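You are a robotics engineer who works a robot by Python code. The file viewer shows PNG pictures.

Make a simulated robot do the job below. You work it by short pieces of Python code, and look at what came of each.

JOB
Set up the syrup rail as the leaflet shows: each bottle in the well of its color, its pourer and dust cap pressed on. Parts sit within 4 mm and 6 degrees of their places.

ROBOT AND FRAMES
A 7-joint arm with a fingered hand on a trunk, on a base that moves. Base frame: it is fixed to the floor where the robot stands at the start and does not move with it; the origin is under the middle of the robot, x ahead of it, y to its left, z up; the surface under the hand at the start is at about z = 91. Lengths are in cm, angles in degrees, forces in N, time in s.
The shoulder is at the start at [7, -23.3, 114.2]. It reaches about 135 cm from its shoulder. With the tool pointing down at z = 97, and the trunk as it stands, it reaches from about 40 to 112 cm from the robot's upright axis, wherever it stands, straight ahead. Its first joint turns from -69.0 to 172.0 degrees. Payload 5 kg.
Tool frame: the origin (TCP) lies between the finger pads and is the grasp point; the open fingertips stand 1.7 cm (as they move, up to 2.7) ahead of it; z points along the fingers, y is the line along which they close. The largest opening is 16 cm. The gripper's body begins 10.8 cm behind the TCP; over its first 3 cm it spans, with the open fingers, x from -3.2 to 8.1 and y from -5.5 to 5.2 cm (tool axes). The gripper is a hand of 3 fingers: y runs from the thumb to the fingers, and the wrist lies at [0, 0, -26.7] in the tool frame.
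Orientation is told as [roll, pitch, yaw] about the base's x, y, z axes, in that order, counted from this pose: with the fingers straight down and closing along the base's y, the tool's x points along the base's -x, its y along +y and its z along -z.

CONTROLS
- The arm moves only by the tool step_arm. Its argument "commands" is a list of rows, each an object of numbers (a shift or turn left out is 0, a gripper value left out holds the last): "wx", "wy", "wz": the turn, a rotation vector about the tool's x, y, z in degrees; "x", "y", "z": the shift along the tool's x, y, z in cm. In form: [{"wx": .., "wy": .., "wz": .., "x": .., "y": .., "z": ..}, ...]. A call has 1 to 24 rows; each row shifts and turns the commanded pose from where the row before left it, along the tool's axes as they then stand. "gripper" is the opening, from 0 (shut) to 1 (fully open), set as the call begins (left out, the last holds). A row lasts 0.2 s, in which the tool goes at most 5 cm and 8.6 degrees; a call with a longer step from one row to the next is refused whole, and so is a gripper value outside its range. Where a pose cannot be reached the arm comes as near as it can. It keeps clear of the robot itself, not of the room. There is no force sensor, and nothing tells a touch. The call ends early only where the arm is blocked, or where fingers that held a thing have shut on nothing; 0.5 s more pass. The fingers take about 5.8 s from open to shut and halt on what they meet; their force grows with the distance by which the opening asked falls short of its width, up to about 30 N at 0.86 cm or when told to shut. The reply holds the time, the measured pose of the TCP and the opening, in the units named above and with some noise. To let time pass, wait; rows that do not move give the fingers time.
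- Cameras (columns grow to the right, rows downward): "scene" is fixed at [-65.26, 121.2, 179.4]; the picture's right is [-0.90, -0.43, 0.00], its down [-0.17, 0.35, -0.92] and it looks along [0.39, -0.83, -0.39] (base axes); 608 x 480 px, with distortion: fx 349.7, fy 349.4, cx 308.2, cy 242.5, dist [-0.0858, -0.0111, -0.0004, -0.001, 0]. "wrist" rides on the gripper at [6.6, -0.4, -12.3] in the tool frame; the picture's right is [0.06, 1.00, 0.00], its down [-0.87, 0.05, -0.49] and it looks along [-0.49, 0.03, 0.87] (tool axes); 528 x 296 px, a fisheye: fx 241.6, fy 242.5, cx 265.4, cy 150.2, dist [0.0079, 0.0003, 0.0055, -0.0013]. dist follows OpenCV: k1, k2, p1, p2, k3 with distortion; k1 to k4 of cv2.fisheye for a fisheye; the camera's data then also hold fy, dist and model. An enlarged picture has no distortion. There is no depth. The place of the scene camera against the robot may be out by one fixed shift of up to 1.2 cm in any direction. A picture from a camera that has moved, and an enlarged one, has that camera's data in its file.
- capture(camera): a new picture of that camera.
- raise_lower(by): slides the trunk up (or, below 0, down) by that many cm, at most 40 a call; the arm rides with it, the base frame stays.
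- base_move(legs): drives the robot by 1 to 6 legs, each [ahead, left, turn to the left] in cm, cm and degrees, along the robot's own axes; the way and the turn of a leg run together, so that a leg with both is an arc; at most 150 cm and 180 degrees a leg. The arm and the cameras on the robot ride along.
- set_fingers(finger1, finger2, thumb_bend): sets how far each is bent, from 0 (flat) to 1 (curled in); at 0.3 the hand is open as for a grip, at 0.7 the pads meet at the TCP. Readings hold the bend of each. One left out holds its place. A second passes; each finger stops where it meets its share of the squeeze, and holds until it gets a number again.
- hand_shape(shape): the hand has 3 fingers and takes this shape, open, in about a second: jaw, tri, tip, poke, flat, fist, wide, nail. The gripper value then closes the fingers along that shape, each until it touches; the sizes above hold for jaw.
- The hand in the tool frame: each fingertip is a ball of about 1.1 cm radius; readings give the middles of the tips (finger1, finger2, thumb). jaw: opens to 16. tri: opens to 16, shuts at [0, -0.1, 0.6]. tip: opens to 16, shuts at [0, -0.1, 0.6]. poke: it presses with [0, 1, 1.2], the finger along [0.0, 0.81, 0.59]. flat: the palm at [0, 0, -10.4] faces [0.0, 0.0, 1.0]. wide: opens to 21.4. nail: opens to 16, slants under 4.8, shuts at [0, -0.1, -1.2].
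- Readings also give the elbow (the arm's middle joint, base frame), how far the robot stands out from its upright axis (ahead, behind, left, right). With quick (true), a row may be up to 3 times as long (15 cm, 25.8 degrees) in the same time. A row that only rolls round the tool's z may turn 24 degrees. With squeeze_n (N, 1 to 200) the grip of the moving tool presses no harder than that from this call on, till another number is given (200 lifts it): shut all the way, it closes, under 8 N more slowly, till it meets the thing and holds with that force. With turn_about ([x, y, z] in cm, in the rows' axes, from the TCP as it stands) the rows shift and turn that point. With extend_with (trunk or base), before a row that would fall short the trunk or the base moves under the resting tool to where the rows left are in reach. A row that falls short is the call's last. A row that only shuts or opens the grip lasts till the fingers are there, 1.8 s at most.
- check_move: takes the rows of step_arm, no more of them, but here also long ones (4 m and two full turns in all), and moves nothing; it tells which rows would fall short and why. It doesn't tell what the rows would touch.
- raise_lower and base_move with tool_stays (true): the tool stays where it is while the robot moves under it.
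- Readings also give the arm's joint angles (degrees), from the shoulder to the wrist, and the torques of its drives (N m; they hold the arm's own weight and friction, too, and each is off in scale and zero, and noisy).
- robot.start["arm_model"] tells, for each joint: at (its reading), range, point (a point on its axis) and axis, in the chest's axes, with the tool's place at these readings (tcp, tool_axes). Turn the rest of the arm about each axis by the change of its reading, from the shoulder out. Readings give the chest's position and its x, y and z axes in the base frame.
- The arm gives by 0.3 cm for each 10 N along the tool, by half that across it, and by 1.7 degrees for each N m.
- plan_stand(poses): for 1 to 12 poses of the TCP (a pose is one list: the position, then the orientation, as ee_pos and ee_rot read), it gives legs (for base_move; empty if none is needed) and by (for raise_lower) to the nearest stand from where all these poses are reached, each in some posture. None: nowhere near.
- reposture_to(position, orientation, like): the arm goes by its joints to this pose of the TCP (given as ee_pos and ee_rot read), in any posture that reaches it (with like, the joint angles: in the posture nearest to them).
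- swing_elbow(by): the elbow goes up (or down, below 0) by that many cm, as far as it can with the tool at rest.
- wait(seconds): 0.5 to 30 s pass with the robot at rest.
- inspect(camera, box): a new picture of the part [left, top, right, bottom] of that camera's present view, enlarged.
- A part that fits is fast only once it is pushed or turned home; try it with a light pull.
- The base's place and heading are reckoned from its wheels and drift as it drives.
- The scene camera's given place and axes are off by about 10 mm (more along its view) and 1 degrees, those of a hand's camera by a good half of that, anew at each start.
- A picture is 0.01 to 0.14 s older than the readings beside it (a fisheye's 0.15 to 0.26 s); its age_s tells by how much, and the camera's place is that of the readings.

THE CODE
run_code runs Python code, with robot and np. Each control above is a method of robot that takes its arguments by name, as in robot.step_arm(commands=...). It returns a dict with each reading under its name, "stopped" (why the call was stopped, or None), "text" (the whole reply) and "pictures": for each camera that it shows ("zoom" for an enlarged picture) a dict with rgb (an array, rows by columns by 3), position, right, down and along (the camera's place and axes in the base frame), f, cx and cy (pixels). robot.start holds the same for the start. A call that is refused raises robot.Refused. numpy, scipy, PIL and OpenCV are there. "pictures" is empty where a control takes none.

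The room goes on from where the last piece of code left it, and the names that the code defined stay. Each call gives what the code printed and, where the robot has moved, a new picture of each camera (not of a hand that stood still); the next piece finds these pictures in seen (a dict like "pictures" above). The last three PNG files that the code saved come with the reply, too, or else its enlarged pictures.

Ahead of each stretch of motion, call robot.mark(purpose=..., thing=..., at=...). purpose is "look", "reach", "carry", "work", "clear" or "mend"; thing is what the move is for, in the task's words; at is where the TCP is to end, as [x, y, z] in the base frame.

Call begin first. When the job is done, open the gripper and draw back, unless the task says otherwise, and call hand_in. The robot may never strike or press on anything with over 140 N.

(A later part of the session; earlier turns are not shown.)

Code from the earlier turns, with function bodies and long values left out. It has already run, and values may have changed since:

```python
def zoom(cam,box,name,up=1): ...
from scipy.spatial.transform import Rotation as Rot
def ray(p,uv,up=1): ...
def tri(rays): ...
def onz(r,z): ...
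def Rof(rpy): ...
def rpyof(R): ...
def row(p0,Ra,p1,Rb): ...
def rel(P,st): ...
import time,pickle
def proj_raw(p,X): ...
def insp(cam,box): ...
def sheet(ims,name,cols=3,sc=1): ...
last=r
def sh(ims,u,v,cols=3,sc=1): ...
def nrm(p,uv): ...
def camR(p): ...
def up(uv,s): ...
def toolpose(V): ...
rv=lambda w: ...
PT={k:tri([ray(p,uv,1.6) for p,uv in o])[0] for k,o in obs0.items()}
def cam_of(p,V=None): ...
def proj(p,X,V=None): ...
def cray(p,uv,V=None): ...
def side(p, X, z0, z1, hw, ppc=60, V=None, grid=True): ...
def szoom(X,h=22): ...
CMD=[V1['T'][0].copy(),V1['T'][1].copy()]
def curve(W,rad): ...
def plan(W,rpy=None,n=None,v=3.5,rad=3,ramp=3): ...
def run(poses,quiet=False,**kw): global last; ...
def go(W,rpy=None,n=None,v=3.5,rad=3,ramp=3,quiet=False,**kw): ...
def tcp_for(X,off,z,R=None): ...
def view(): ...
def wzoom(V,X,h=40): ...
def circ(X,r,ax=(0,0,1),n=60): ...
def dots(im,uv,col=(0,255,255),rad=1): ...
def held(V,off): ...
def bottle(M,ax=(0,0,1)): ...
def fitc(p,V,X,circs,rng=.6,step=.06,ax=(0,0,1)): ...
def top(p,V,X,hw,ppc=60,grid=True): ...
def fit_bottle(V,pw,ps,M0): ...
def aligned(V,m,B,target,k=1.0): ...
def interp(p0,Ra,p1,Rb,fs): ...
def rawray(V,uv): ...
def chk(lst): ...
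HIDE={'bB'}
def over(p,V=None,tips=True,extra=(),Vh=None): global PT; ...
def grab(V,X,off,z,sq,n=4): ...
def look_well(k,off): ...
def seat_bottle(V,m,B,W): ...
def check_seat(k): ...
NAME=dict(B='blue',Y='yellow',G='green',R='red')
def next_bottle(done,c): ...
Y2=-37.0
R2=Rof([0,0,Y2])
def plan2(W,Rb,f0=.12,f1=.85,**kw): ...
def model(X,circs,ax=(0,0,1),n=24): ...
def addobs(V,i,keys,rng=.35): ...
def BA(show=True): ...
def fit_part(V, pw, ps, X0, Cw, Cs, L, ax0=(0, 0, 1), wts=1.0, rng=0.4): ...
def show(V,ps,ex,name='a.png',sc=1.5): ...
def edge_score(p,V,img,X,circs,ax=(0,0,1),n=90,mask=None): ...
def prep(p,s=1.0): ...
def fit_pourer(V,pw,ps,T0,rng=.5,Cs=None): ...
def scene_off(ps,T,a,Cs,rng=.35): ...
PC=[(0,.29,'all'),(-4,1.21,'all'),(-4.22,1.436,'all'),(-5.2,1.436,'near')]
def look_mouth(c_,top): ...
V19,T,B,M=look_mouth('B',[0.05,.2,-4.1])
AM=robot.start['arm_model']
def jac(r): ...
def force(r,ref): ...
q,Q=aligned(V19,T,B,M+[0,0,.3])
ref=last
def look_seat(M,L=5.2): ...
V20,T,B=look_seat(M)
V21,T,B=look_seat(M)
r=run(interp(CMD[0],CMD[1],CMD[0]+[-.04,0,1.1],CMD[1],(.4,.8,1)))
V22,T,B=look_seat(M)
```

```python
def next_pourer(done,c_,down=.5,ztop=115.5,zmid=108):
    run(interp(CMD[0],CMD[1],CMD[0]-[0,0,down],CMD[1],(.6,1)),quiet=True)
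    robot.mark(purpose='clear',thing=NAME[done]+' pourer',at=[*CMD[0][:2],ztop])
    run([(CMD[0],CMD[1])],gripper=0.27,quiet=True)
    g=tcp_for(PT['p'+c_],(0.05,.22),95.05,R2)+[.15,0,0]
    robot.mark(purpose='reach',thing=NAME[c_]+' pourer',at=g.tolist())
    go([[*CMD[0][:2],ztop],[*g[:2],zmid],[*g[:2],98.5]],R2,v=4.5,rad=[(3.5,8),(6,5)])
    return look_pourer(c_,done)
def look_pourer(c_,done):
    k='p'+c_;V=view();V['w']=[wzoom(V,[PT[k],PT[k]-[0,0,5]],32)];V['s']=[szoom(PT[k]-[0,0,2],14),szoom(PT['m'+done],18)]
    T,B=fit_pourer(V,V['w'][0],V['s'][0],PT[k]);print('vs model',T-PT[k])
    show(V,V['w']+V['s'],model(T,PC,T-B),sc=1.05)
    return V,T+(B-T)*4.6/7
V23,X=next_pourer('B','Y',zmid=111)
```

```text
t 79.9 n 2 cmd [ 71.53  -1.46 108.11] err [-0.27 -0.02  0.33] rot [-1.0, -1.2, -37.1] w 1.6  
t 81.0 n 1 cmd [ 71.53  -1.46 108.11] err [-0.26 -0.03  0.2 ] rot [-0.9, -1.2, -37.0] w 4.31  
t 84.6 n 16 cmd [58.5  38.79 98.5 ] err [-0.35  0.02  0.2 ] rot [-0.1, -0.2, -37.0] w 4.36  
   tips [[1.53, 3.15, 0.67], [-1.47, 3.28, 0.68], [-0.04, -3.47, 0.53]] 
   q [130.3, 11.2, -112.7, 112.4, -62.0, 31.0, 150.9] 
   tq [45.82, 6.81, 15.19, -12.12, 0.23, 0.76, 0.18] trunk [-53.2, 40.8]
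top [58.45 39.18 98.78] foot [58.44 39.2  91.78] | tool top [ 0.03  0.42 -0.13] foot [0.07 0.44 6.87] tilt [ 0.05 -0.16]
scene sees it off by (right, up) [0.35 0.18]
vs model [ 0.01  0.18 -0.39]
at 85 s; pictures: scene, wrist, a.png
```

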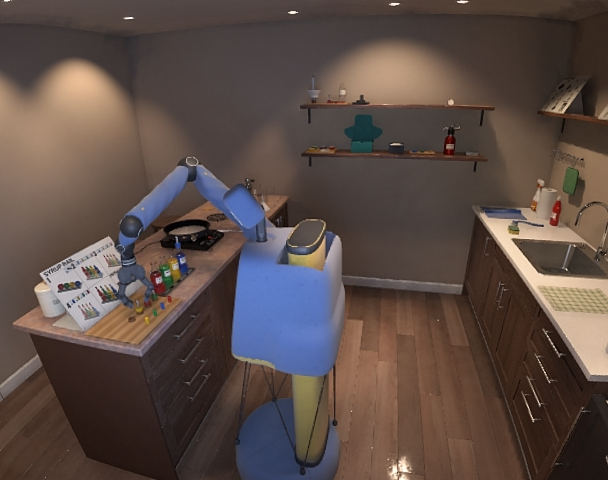

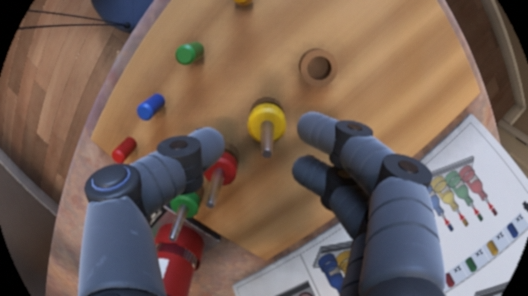

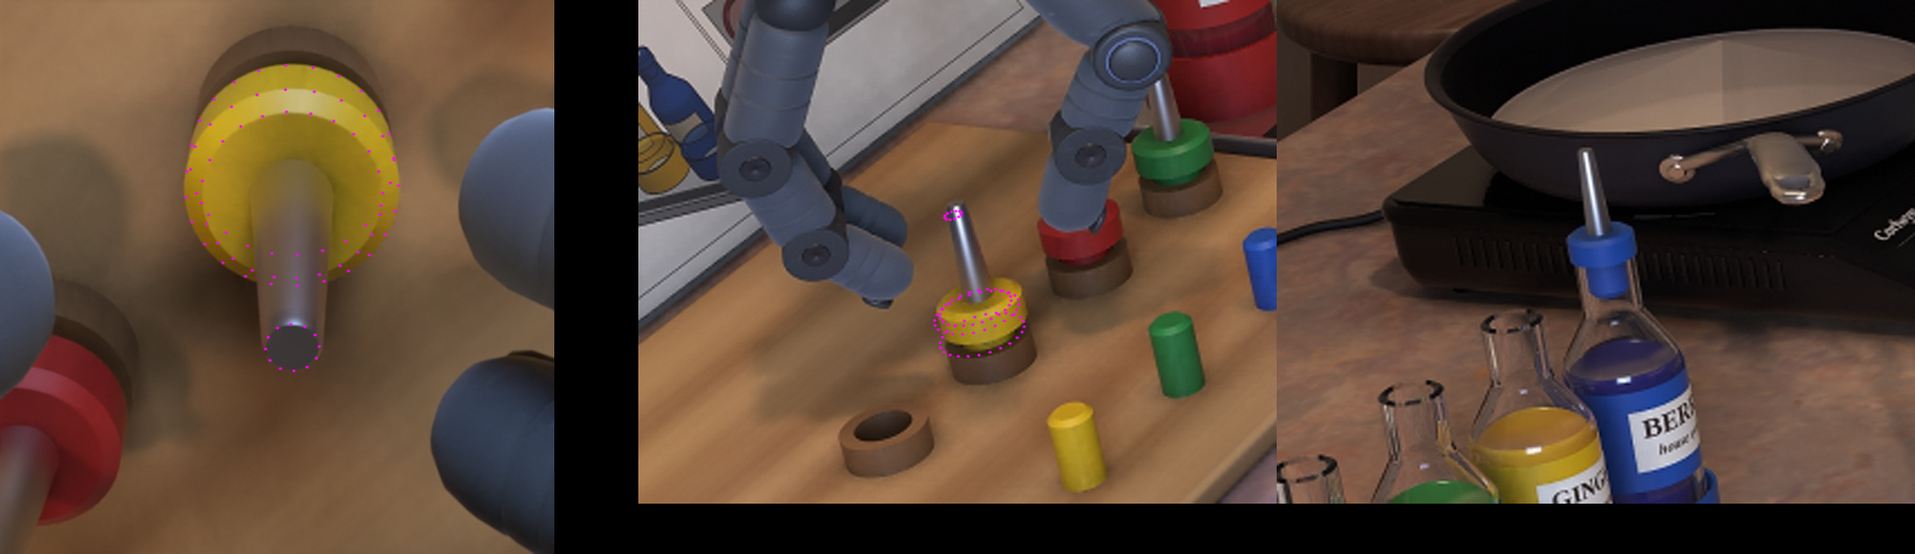

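```python
print(V23['raw']['position'],V23['w'][0]['position'],V23['w'][0]['age_s'],toolpose(V23)[0])
V24,X=look_pourer('Y','B')
print(V24['raw']['position'],V24['w'][0]['position'],V24['w'][0]['age_s'],toolpose(V24)[0])
sheet([over(V24['w'][0],V24,extra=model(PT['pY'],PC)),over(V24['s'][0],None,Vh=V24)],'b.png',sc=1.5)
```

```text
[ 52.77  42.53 110.89] [ 52.77  42.53 110.89] 0.217 [58.22 38.83 98.65]
top [58.45 39.18 98.78] foot [58.44 39.2  91.78] | tool top [ 0.03  0.42 -0.12] foot [0.07 0.44 6.88] tilt [ 0.06 -0.16]
scene sees it off by (right, up) [0.35 0.18]
vs model [ 0.01  0.18 -0.39]
[ 52.77  42.53 110.89] [ 52.77  42.53 110.89] 0.217 [58.22 38.83 98.65]
at 85 s; pictures: a.png, b.png
```

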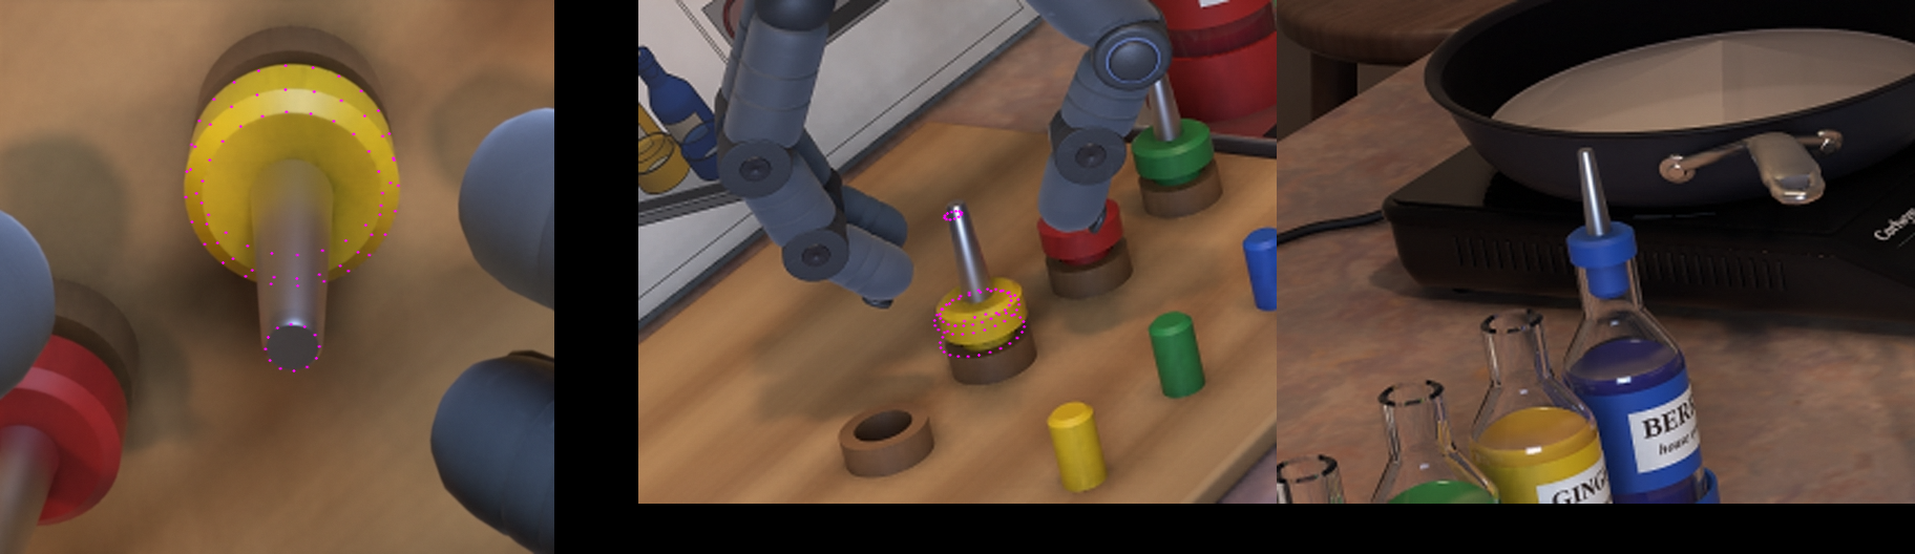

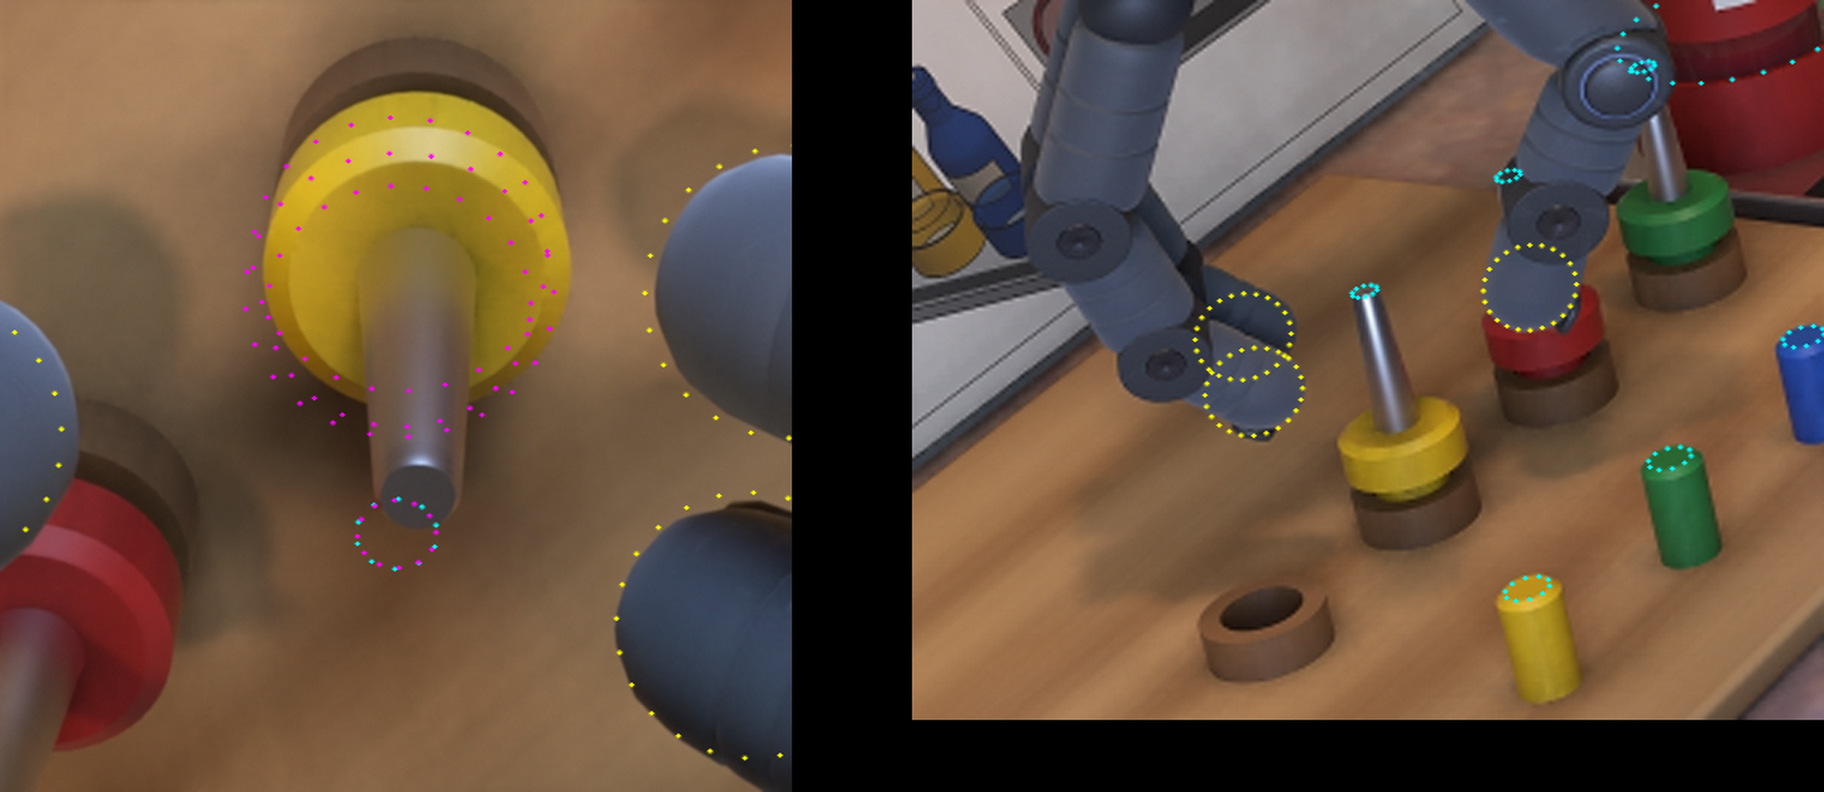

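```python
time.sleep(.4)
V24,X=look_pourer('Y','B')
if abs(X[2]+4.6-PT['pY'][2])>.25:
    last=robot.wait(seconds=.5);print(last['time'],last['ee_pos'])
    V24,X=look_pourer('Y','B')
print(V24['raw']['position'],toolpose(V24)[0])
```

```text
top [58.45 39.18 98.78] foot [58.44 39.2  91.78] | tool top [ 0.03  0.42 -0.12] foot [0.07 0.44 6.87] tilt [ 0.06 -0.16]
scene sees it off by (right, up) [-0.02  0.2 ]
vs model [ 0.01  0.18 -0.39]
85.1 [58.16, 38.79, 98.74]
top [58.49 39.12 99.23] foot [58.47 39.14 92.23] | tool top [-0.01  0.4  -0.54] foot [0.01 0.4  6.46] tilt [ 0.1  -0.12]
scene sees it off by (right, up) [0.15 0.  ]
vs model [0.05 0.13 0.06]
[ 52.78  42.5  110.93] [58.23 38.81 98.69]
at 85 s; pictures: scene, wrist, a.png
```

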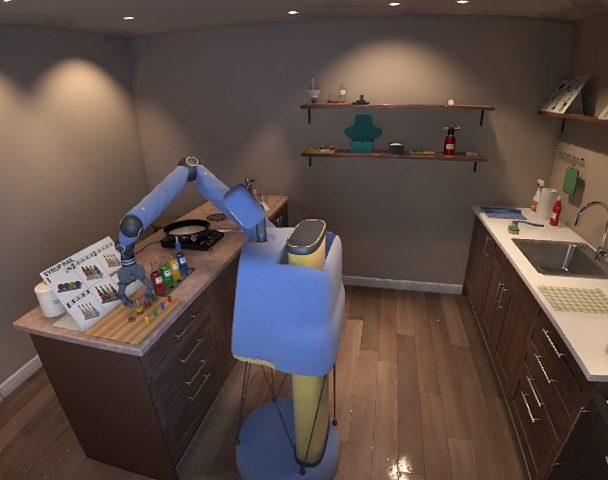

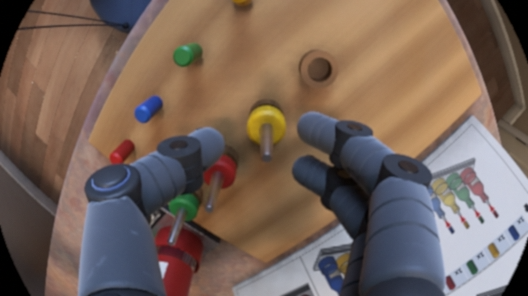

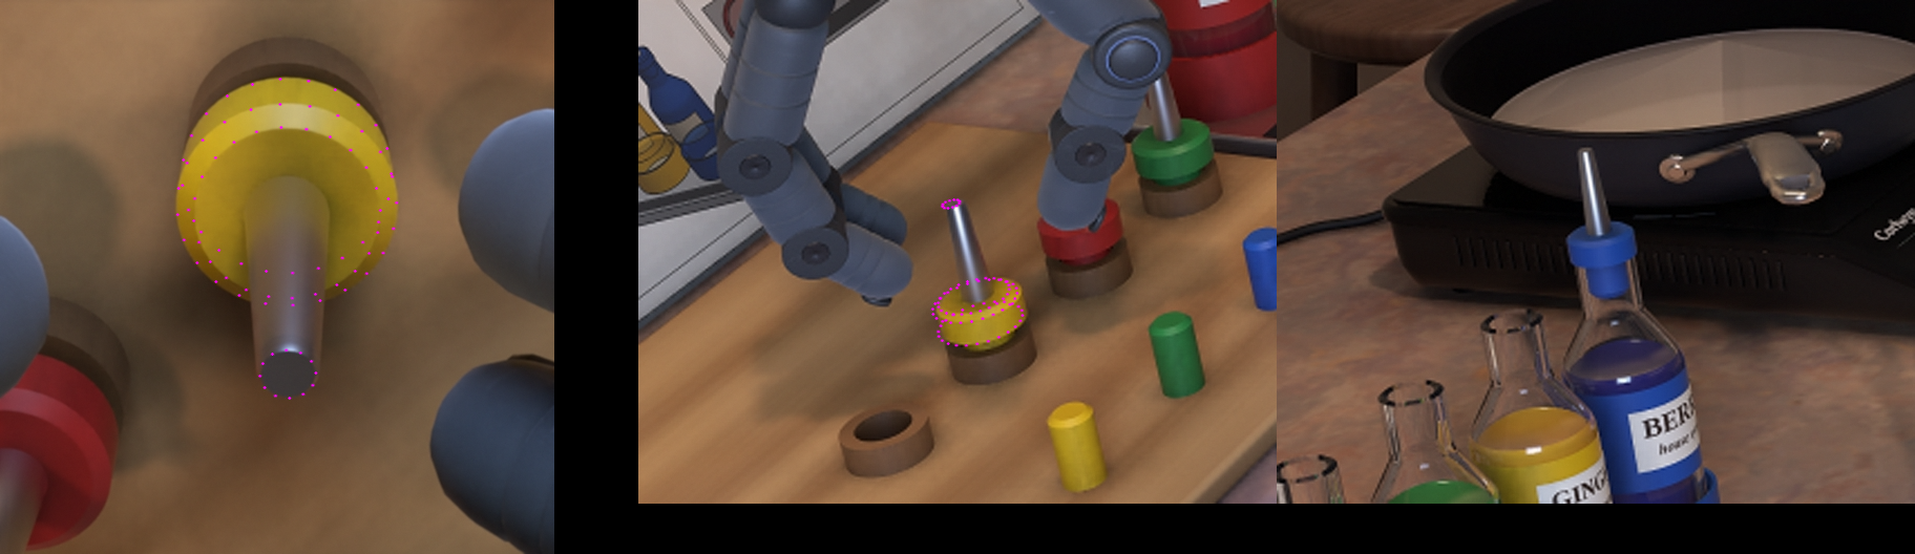

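```python
def go(W,rpy=None,n=None,v=3.5,rad=3,ramp=3,quiet=False,settle=True,**kw):
    P=plan(W,rpy,n,v,rad,ramp)
    if settle and len(P)<24: P=P[:-1]+[(P[-1][0]+(P[-2][0]-P[-1][0])*.04,P[-1][1]),P[-1]]
    return run(P,quiet,**kw)
def grab(V,X,off,z,sq,n=4):
    t,R=V['T'] if 'T' in V else toolpose(V)
    g=CMD[0]+tcp_for(X,off,z,R)-t;g[2]=z-.7*(t[2]-CMD[0][2])
    go([[*g[:2],CMD[0][2]-1.2],g],n=n,ramp=2,rad=1,quiet=True,settle=False)
    return run([(CMD[0],CMD[1])],gripper=0,squeeze_n=sq)
def carry_pourer(c_,ztop=113.5,rad=[(10,10),(8,2)],via=None):
    r=last;assert 1.4<r['grip_width']<2.4 and abs(r['fingertips'][0][1]-r['fingertips'][1][1])<.9
    HIDE.add('p'+c_)
    g=tcp_for(PT['m'+c_],(0.08,.22),111.1,R2)+[.22,0,0]
    robot.mark(purpose='carry',thing=NAME[c_]+' pourer',at=[*g[:2],108.3])
    go((via or [[*CMD[0][:2],ztop]])+[[*g[:2],ztop],g],[-.8,-1.1,Y2],v=4.2,rad=rad)
    return look_mouth(c_,[0.0,.15,-4.1])
grab(V24,X,(0.05,.22),95.08,25)
V25,T,B,M=carry_pourer('Y',rad=[(8,7),(8,2)])
```

```text
t 86.2 n 4 cmd [58.65 38.91 94.95] err [-0.21 -0.1  -0.01] rot [-0.1, -0.1, -37.0] w 4.36  
t 88.0 n 1 cmd [58.65 38.91 94.95] err [-0.23 -0.1  -0.02] rot [0.0, -0.1, -37.0] w 1.76  
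   tips [[1.54, 1.92, 0.71], [-1.51, 1.94, 0.67], [0.04, -2.19, 0.51]] 
   q [127.8, 10.6, -114.1, 113.1, -60.6, 27.7, 151.7] 
   tq [47.53, 4.68, 14.33, -13.02, -0.04, 0.82, -0.01] trunk [-53.2, 40.8]
t 91.7 n 16 cmd [ 69.96   5.55 111.1 ] err [-0.22  0.04  0.13] rot [-0.8, -1.2, -37.1] w 1.68  
   tips [[1.54, 1.92, 0.71], [-1.51, 1.94, 0.67], [-0.02, -2.05, 0.5]] 
   q [148.0, 37.1, -129.7, 113.3, -75.3, 39.1, 114.7] 
   tq [37.51, -14.08, 14.32, -12.68, -0.26, 0.64, -0.03] trunk [-53.2, 40.8]
top [ 69.9    5.99 115.43] foot [ 69.89   5.68 108.43] | tool top [ 0.06  0.34 -4.23] foot [0.04 0.18 2.76] tilt [0.13 2.52]
scene sees it off by (right, up) [ 0.15 -0.05]
mouth [ 69.83   5.75 107.17] [ 0.02 -0.03  0.  ] scene off [ 0.1  -0.07] to go [-0.06  0.07 -1.26]
at 92 s; pictures: scene, wrist, a.png
```

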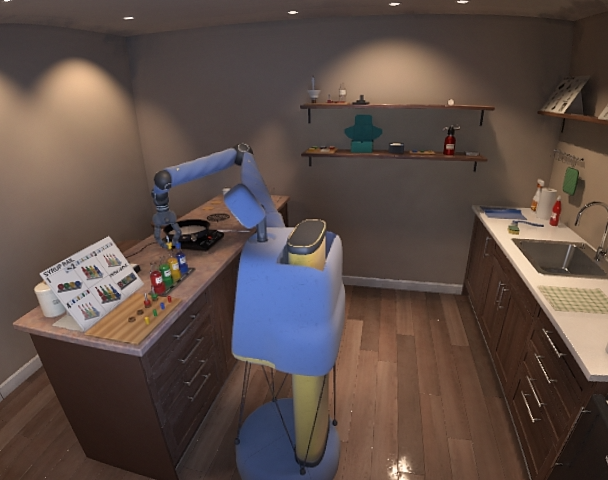

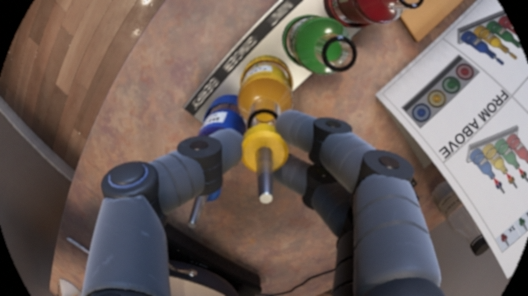

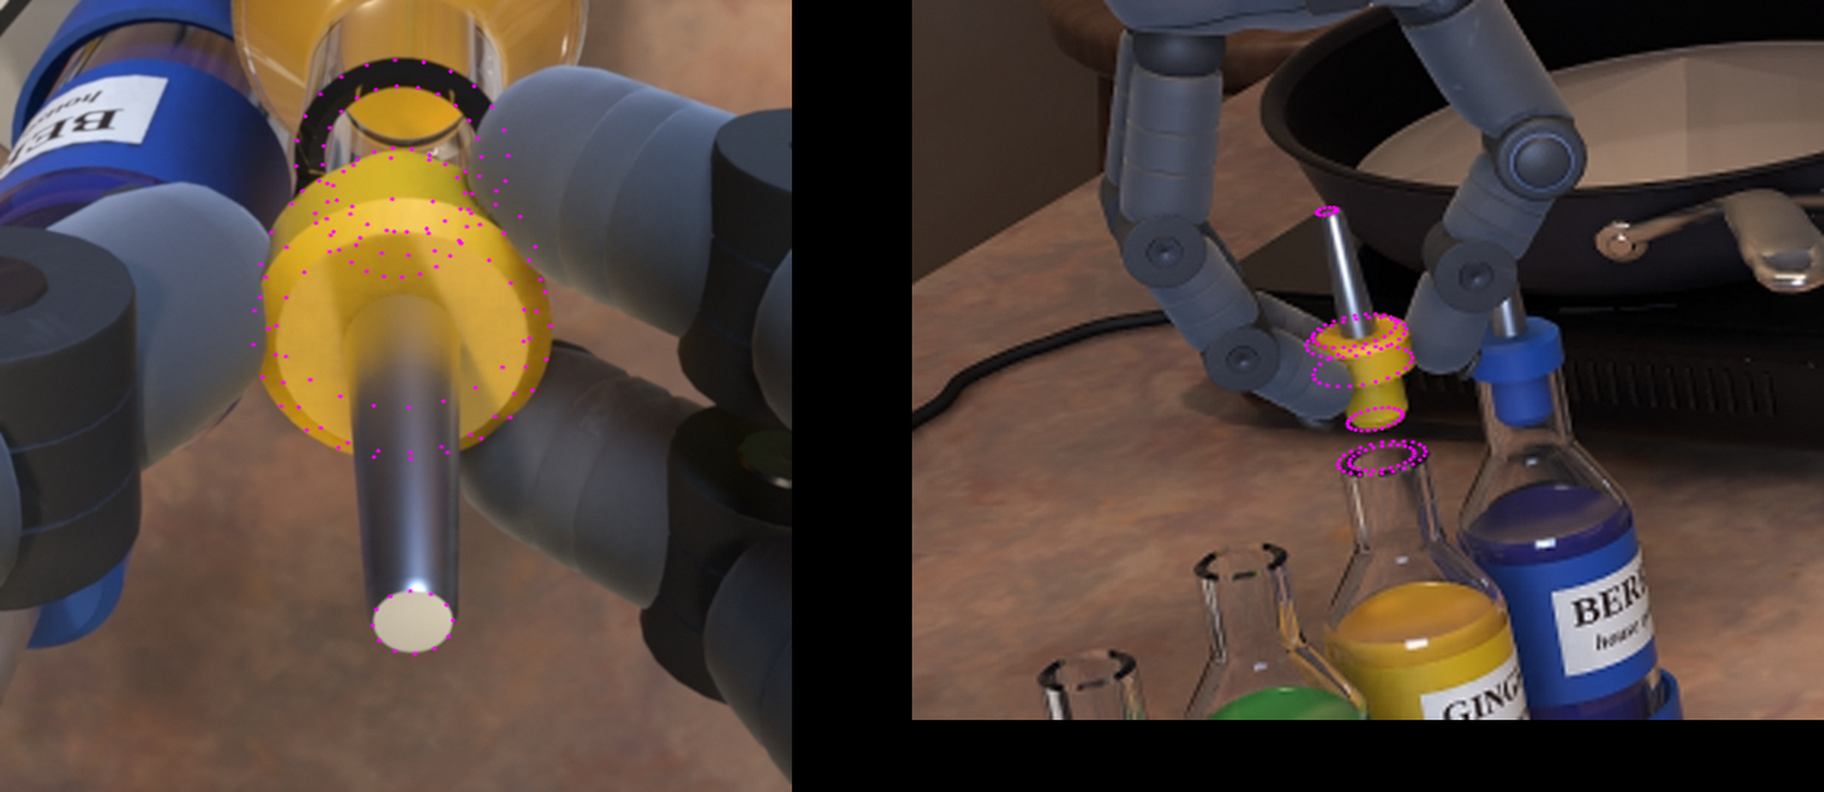

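```python
def press_pourer(c_,V,T,B,M):
    global ref
    q,Q=aligned(V,T,B,M+[0,0,.3]);ref=last
    r=run(interp(CMD[0],CMD[1],q,Q,(.35,.75,1))+[(q-[0,0,d],Q) for d in (.25,.6,1.0,1.3)]);F=force(r,ref)
    assert F[2]<10 and r['ee_pos'][2]-CMD[0][2]<.55
    robot.mark(purpose='work',thing=NAME[c_]+' pourer',at=(q-[0,0,2.1]).tolist())
    r=run([(q-[0,0,d],Q) for d in (1.7,2.1,2.4,2.65,2.8,2.8)]);force(r,ref)
    return look_seat(M)
V26,T,B=press_pourer('Y',V25,T,B,M)
```

```text
t 93.3 n 7 cmd [ 69.89   5.5  108.83] err [-0.17 -0.05  0.18] rot [1.5, 0.2, -37.1] w 1.68  
   tips [[1.54, 1.92, 0.71], [-1.51, 1.94, 0.67], [-0.02, -2.05, 0.5]] 
   q [146.4, 40.0, -128.9, 115.3, -73.0, 36.6, 116.7] 
   tq [38.23, -14.32, 14.44, -13.16, -0.1, 0.58, 0.1] trunk [-53.2, 40.8]
   force on the tool [-0.36 -0.35 -0.66]
t 94.6 n 6 cmd [ 69.89   5.5  107.33] err [-0.27 -0.1   0.77] rot [1.8, 0.2, -37.2] w 1.85  
   tips [[1.4, 1.82, 0.54], [-1.51, 1.94, 0.67], [0.02, -1.97, 0.43]] 
   q [146.0, 40.0, -129.5, 115.9, -71.9, 35.6, 117.4] 
   tq [29.21, -14.02, 9.64, -10.71, -0.16, 0.64, 0.02] trunk [-53.2, 40.8]
   force on the tool [-0.76 -0.51 12.27]
top [ 69.77   5.69 112.39] foot [ 69.77   5.73 105.39] | tool top [ 0.05  0.38 -4.37] foot [0.05 0.18 2.63] tilt [ 0.03 -0.28]
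scene sees it off by (right, up) [ 0.03 -0.07]
above home by [-0.05 -0.06  0.02]
at 95 s; pictures: scene, wrist, a.png, b.png
```

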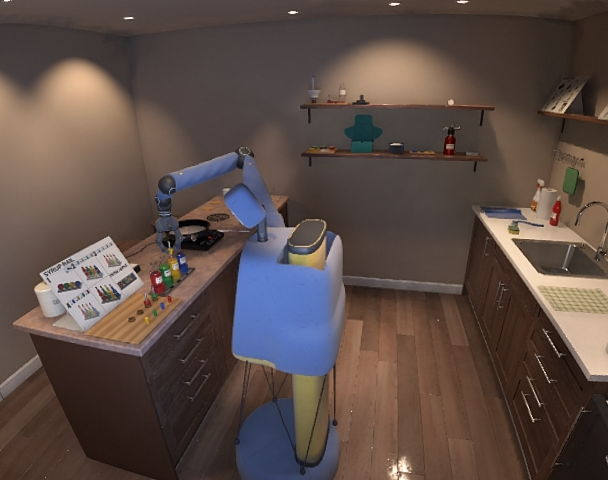

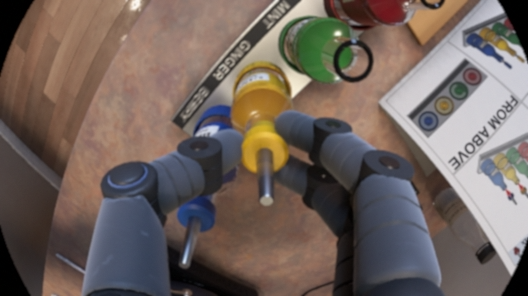

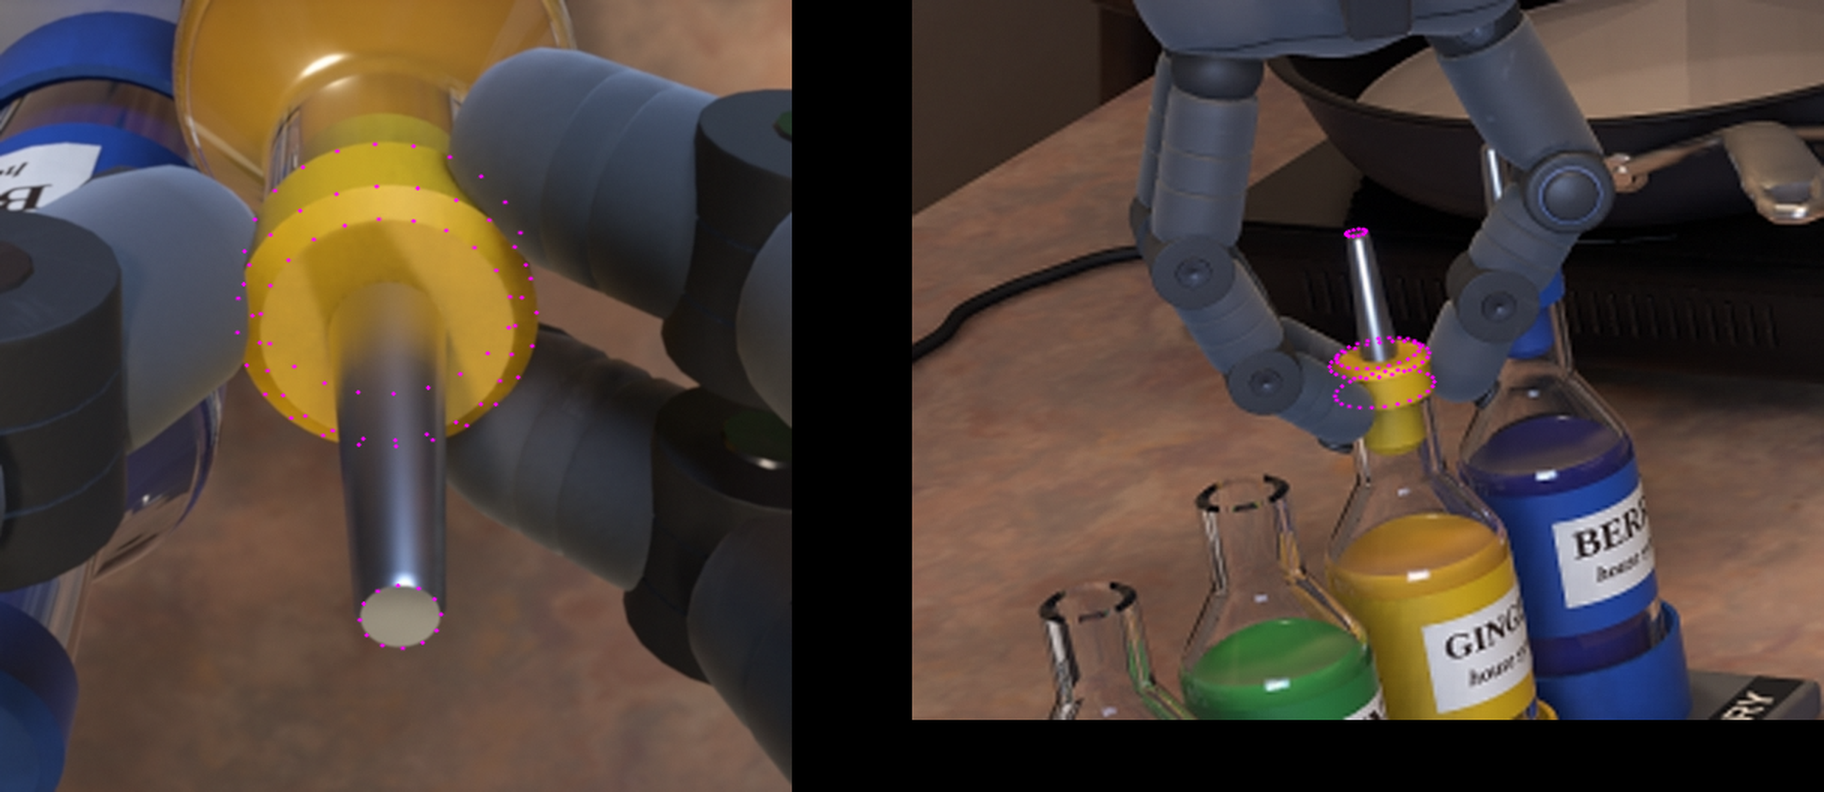

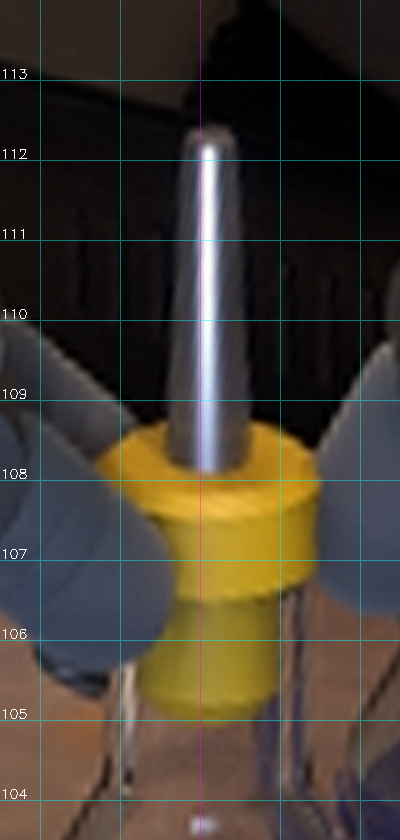

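```python
def pull(thing,V,M,d=1.15,z0=100,z1=114):
    robot.mark(purpose='work',thing=thing,at=(CMD[0]+[0,0,d]).tolist())
    r=run(interp(CMD[0],CMD[1],CMD[0]+[-.03,0,d],CMD[1],(.4,.8,1)));force(r,ref)
    s=szoom(M+[0,0,1.2],14)
    sheet([side(p,M,z0,z1,3,60) for p in (V['s'][0],s)],'b.png');return s
s=pull('yellow pourer',V26,M)
```

```text
t 95.7 n 3 cmd [ 69.86   5.5  108.48] err [-0.22  0.05  0.1 ] rot [1.5, 0.2, -37.1] w 1.71  
   tips [[1.57, 1.77, 0.73], [-1.51, 1.94, 0.67], [0.02, -1.97, 0.43]] 
   q [146.3, 40.0, -129.2, 115.7, -72.4, 36.2, 117.1] 
   tq [40.01, -15.46, 15.21, -14.05, 0.15, 0.57, -0.17] trunk [-53.2, 40.8]
   force on the tool [-0.54 -1.08 -2.9 ]
at 96 s; pictures: scene, wrist, b.png
```

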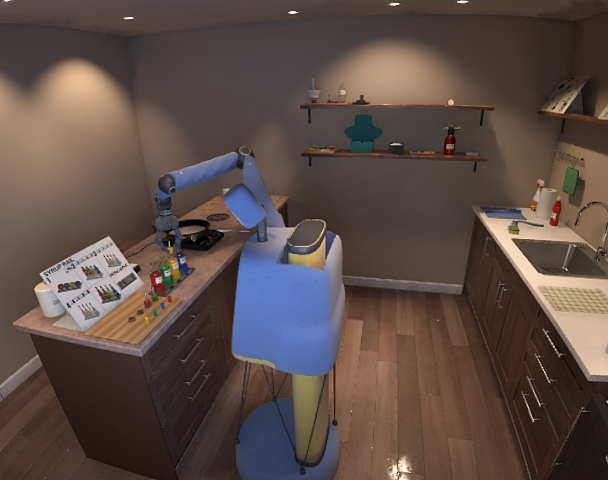

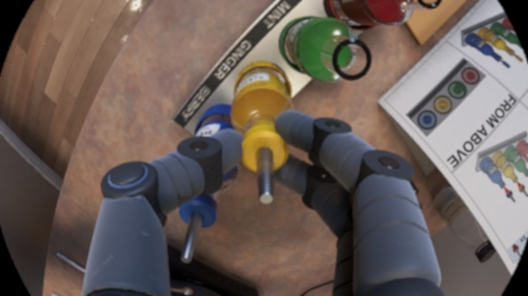

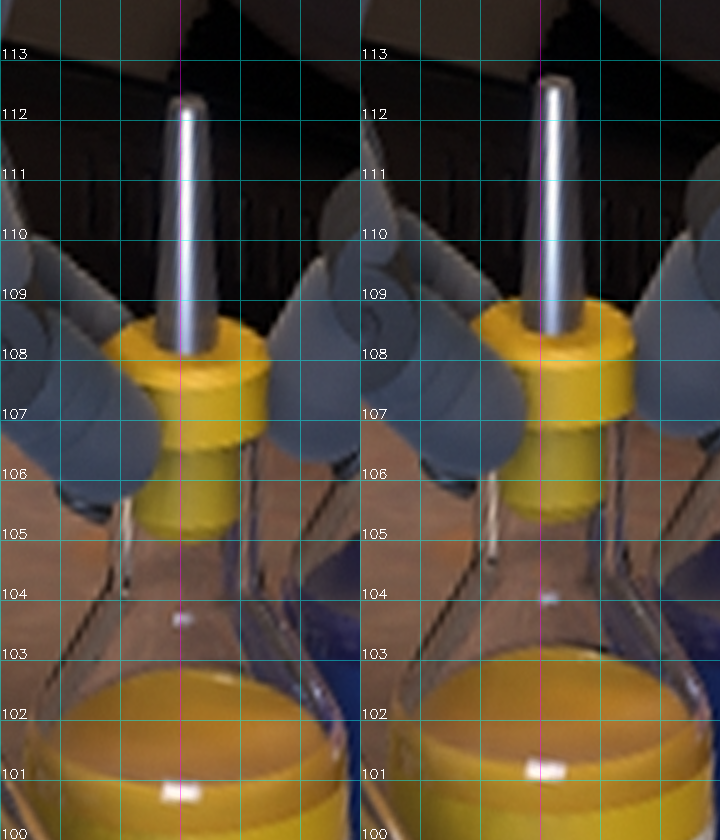

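```python
V27,X=next_pourer('Y','R',down=.58,zmid=111)
```

```text
t 96.6 n 2 cmd [ 69.86   5.5  107.9 ] err [-0.18  0.06  0.28] rot [1.5, 0.2, -37.1] w 1.71  
t 97.8 n 1 cmd [ 69.86   5.5  107.9 ] err [-0.19  0.02  0.23] rot [1.5, 0.2, -37.1] w 4.29  
t 100.9 n 14 cmd [59.76 33.16 98.5 ] err [-0.25 -0.1   0.25] rot [0.0, -0.2, -37.2] w 4.22  
   tips [[1.43, 3.24, 0.68], [-1.53, 3.19, 0.53], [0.04, -3.32, 0.45]] 
   q [131.7, 16.5, -115.1, 116.3, -61.7, 30.1, 148.5] 
   tq [44.31, 2.55, 15.11, -10.6, 0.16, 0.53, 0.1] trunk [-53.2, 40.8]
top [59.64 33.31 99.18] foot [59.63 33.35 92.18] | tool top [ 0.06  0.28 -0.54] foot [0.12 0.29 6.46] tilt [ 0.05 -0.3 ]
scene sees it off by (right, up) [-0.02  0.05]
vs model [-0.06 -0.05  0.01]
at 101 s; pictures: scene, wrist, a.png
```

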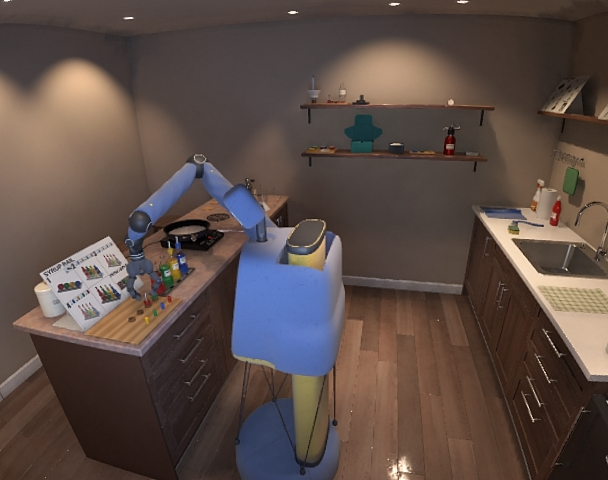

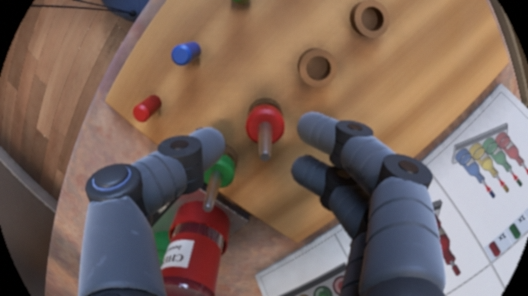

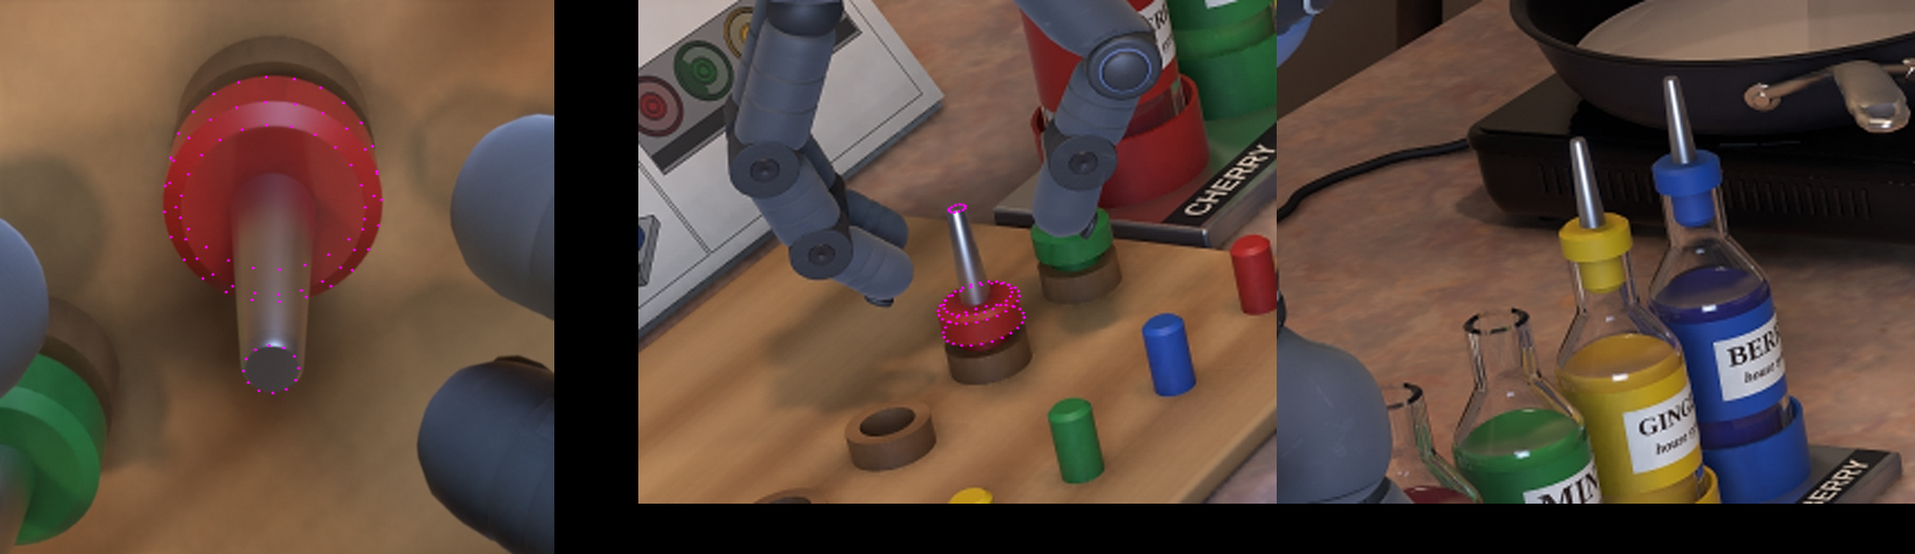

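```python
grab(V27,X,(0.05,.22),95.12,25)
V28,T,B,M=carry_pourer('R',rad=[(9,7),(6,2)])
```

```text
t 102.2 n 4 cmd [59.78 33.24 95.02] err [-0.23 -0.12  0.13] rot [0.0, -0.2, -37.2] w 4.22  
t 103.7 n 1 cmd [59.78 33.24 95.02] err [-0.12 -0.13  0.32] rot [0.0, -0.2, -37.2] w 1.96  
   tips [[1.52, 1.92, 0.61], [-1.52, 1.96, 0.62], [-0.01, -2.07, 0.43]] 
   q [129.2, 16.0, -116.3, 117.0, -60.5, 26.7, 149.4] 
   tq [45.87, 1.95, 14.42, -11.94, -0.11, 0.73, 0.03] trunk [-53.2, 40.8]
t 106.3 n 12 cmd [ 66.63  20.   111.1 ] err [-0.22  0.11  0.21] rot [-0.7, -1.3, -37.1] w 1.93  
   tips [[1.52, 1.92, 0.61], [-1.52, 1.96, 0.62], [-0.01, -2.07, 0.43]] 
   q [143.4, 26.2, -121.5, 111.9, -70.2, 40.9, 128.9] 
   tq [39.33, -4.97, 13.96, -14.45, -0.06, 0.73, -0.16] trunk [-53.2, 40.8]
top [ 66.67  20.61 115.32] foot [ 66.56  20.24 108.34] | tool top [ 0.03  0.47 -4.11] foot [0.06 0.19 2.89] tilt [0.93 3.02]
scene sees it off by (right, up) [0.23 0.05]
mouth [ 66.35  20.61 107.17] [-0.13  0.38  0.  ] scene off [0.23 0.08] to go [-0.21  0.37 -1.17]
at 106 s; pictures: scene, wrist, a.png
```

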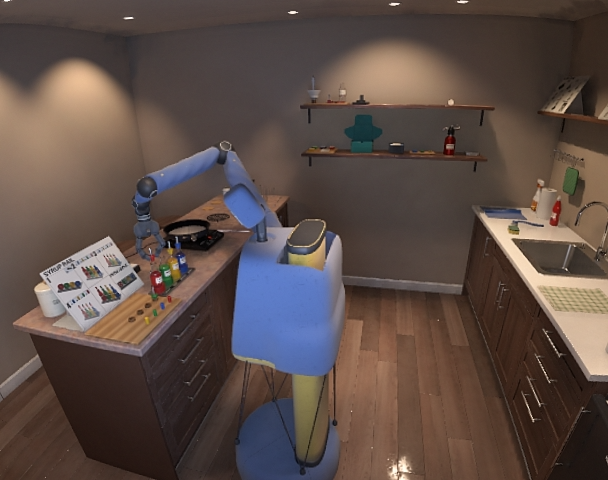

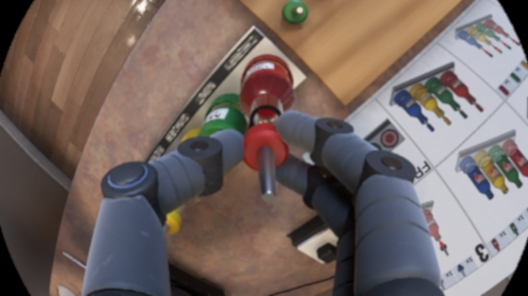

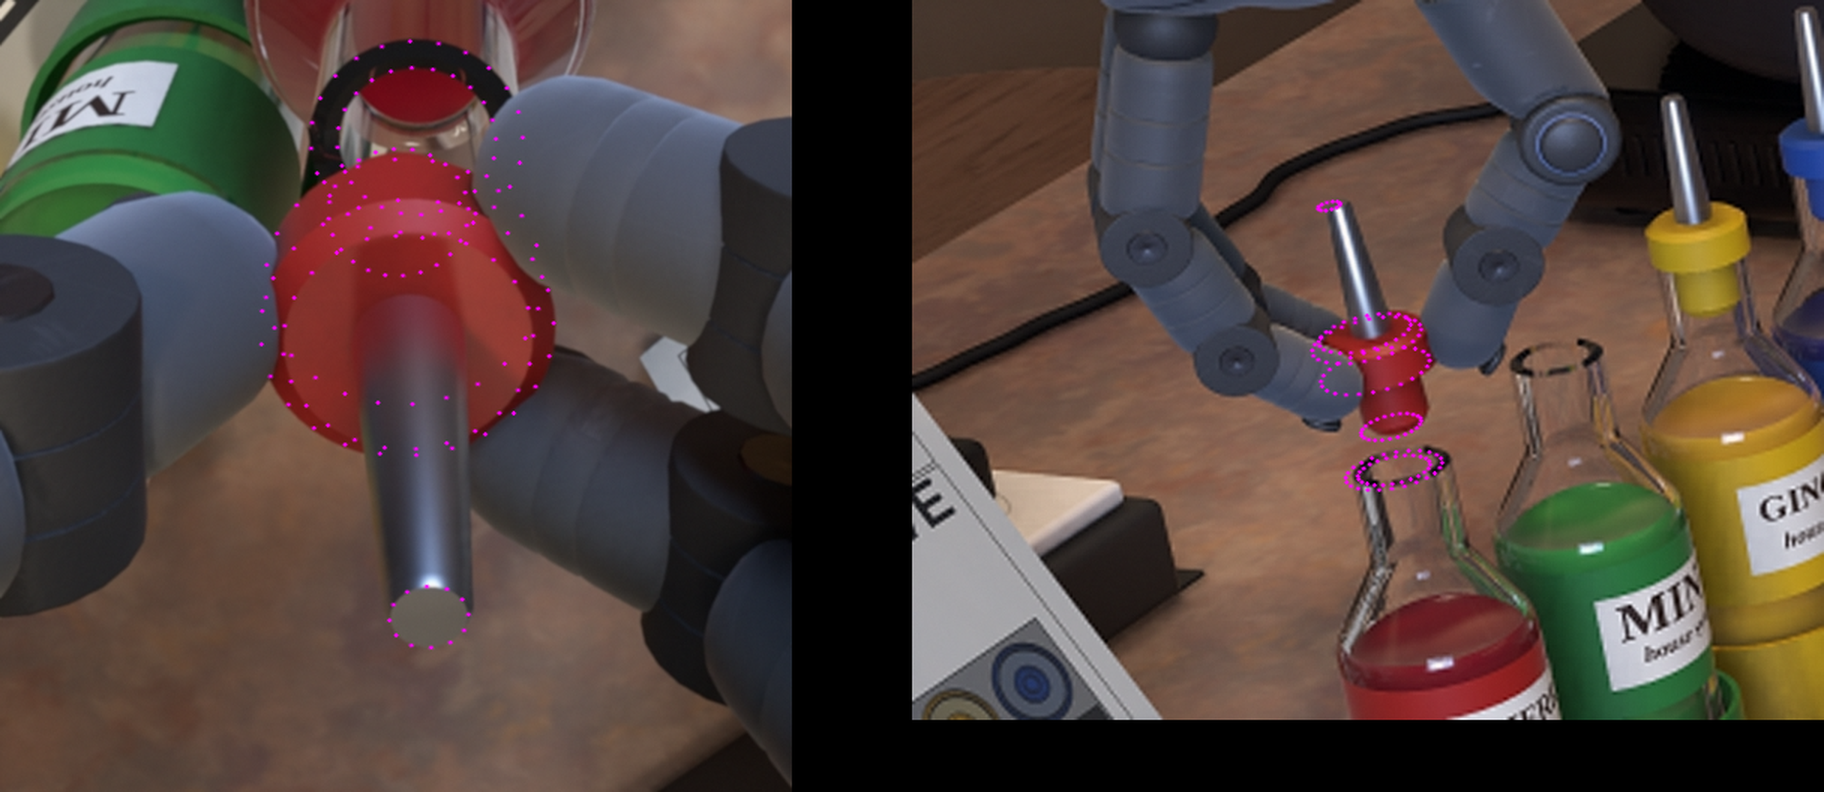

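```python
V29,T,B=press_pourer('R',V28,T,B,M+[.04,-.04,0])
```

```text
t 108.3 n 7 cmd [ 66.42  20.17 108.92] err [-0.33  0.04  0.12] rot [2.3, -0.2, -37.2] w 1.93  
   tips [[1.52, 1.92, 0.61], [-1.52, 1.96, 0.62], [-0.01, -2.07, 0.43]] 
   q [141.5, 29.0, -120.2, 114.9, -67.5, 37.0, 131.9] 
   tq [42.03, -6.99, 14.09, -13.47, 0.24, 0.73, -0.23] trunk [-53.2, 40.8]
   force on the tool [ 0.46 -0.95  0.02]
t 109.6 n 6 cmd [ 66.42  20.17 107.42] err [-0.1   0.05  0.65] rot [2.4, -0.4, -37.1] w 1.89  
   tips [[1.52, 1.92, 0.61], [-1.52, 1.96, 0.62], [-0.01, -2.07, 0.43]] 
   q [141.1, 29.0, -120.7, 115.2, -66.8, 36.1, 132.4] 
   tq [32.85, -9.42, 9.71, -9.24, 0.73, 1.31, -0.18] trunk [-53.2, 40.8]
   force on the tool [ 2.03 -2.8  14.56]
top [ 66.45  20.5  112.24] foot [ 66.46  20.51 105.24] | tool top [ 0.01  0.48 -4.18] foot [0.05 0.19 2.81] tilt [-0.07 -0.05]
scene sees it off by (right, up) [0.18 0.13]
above home by [ 0.05 -0.06 -0.13]
at 110 s; pictures: scene, wrist, a.png, b.png
```

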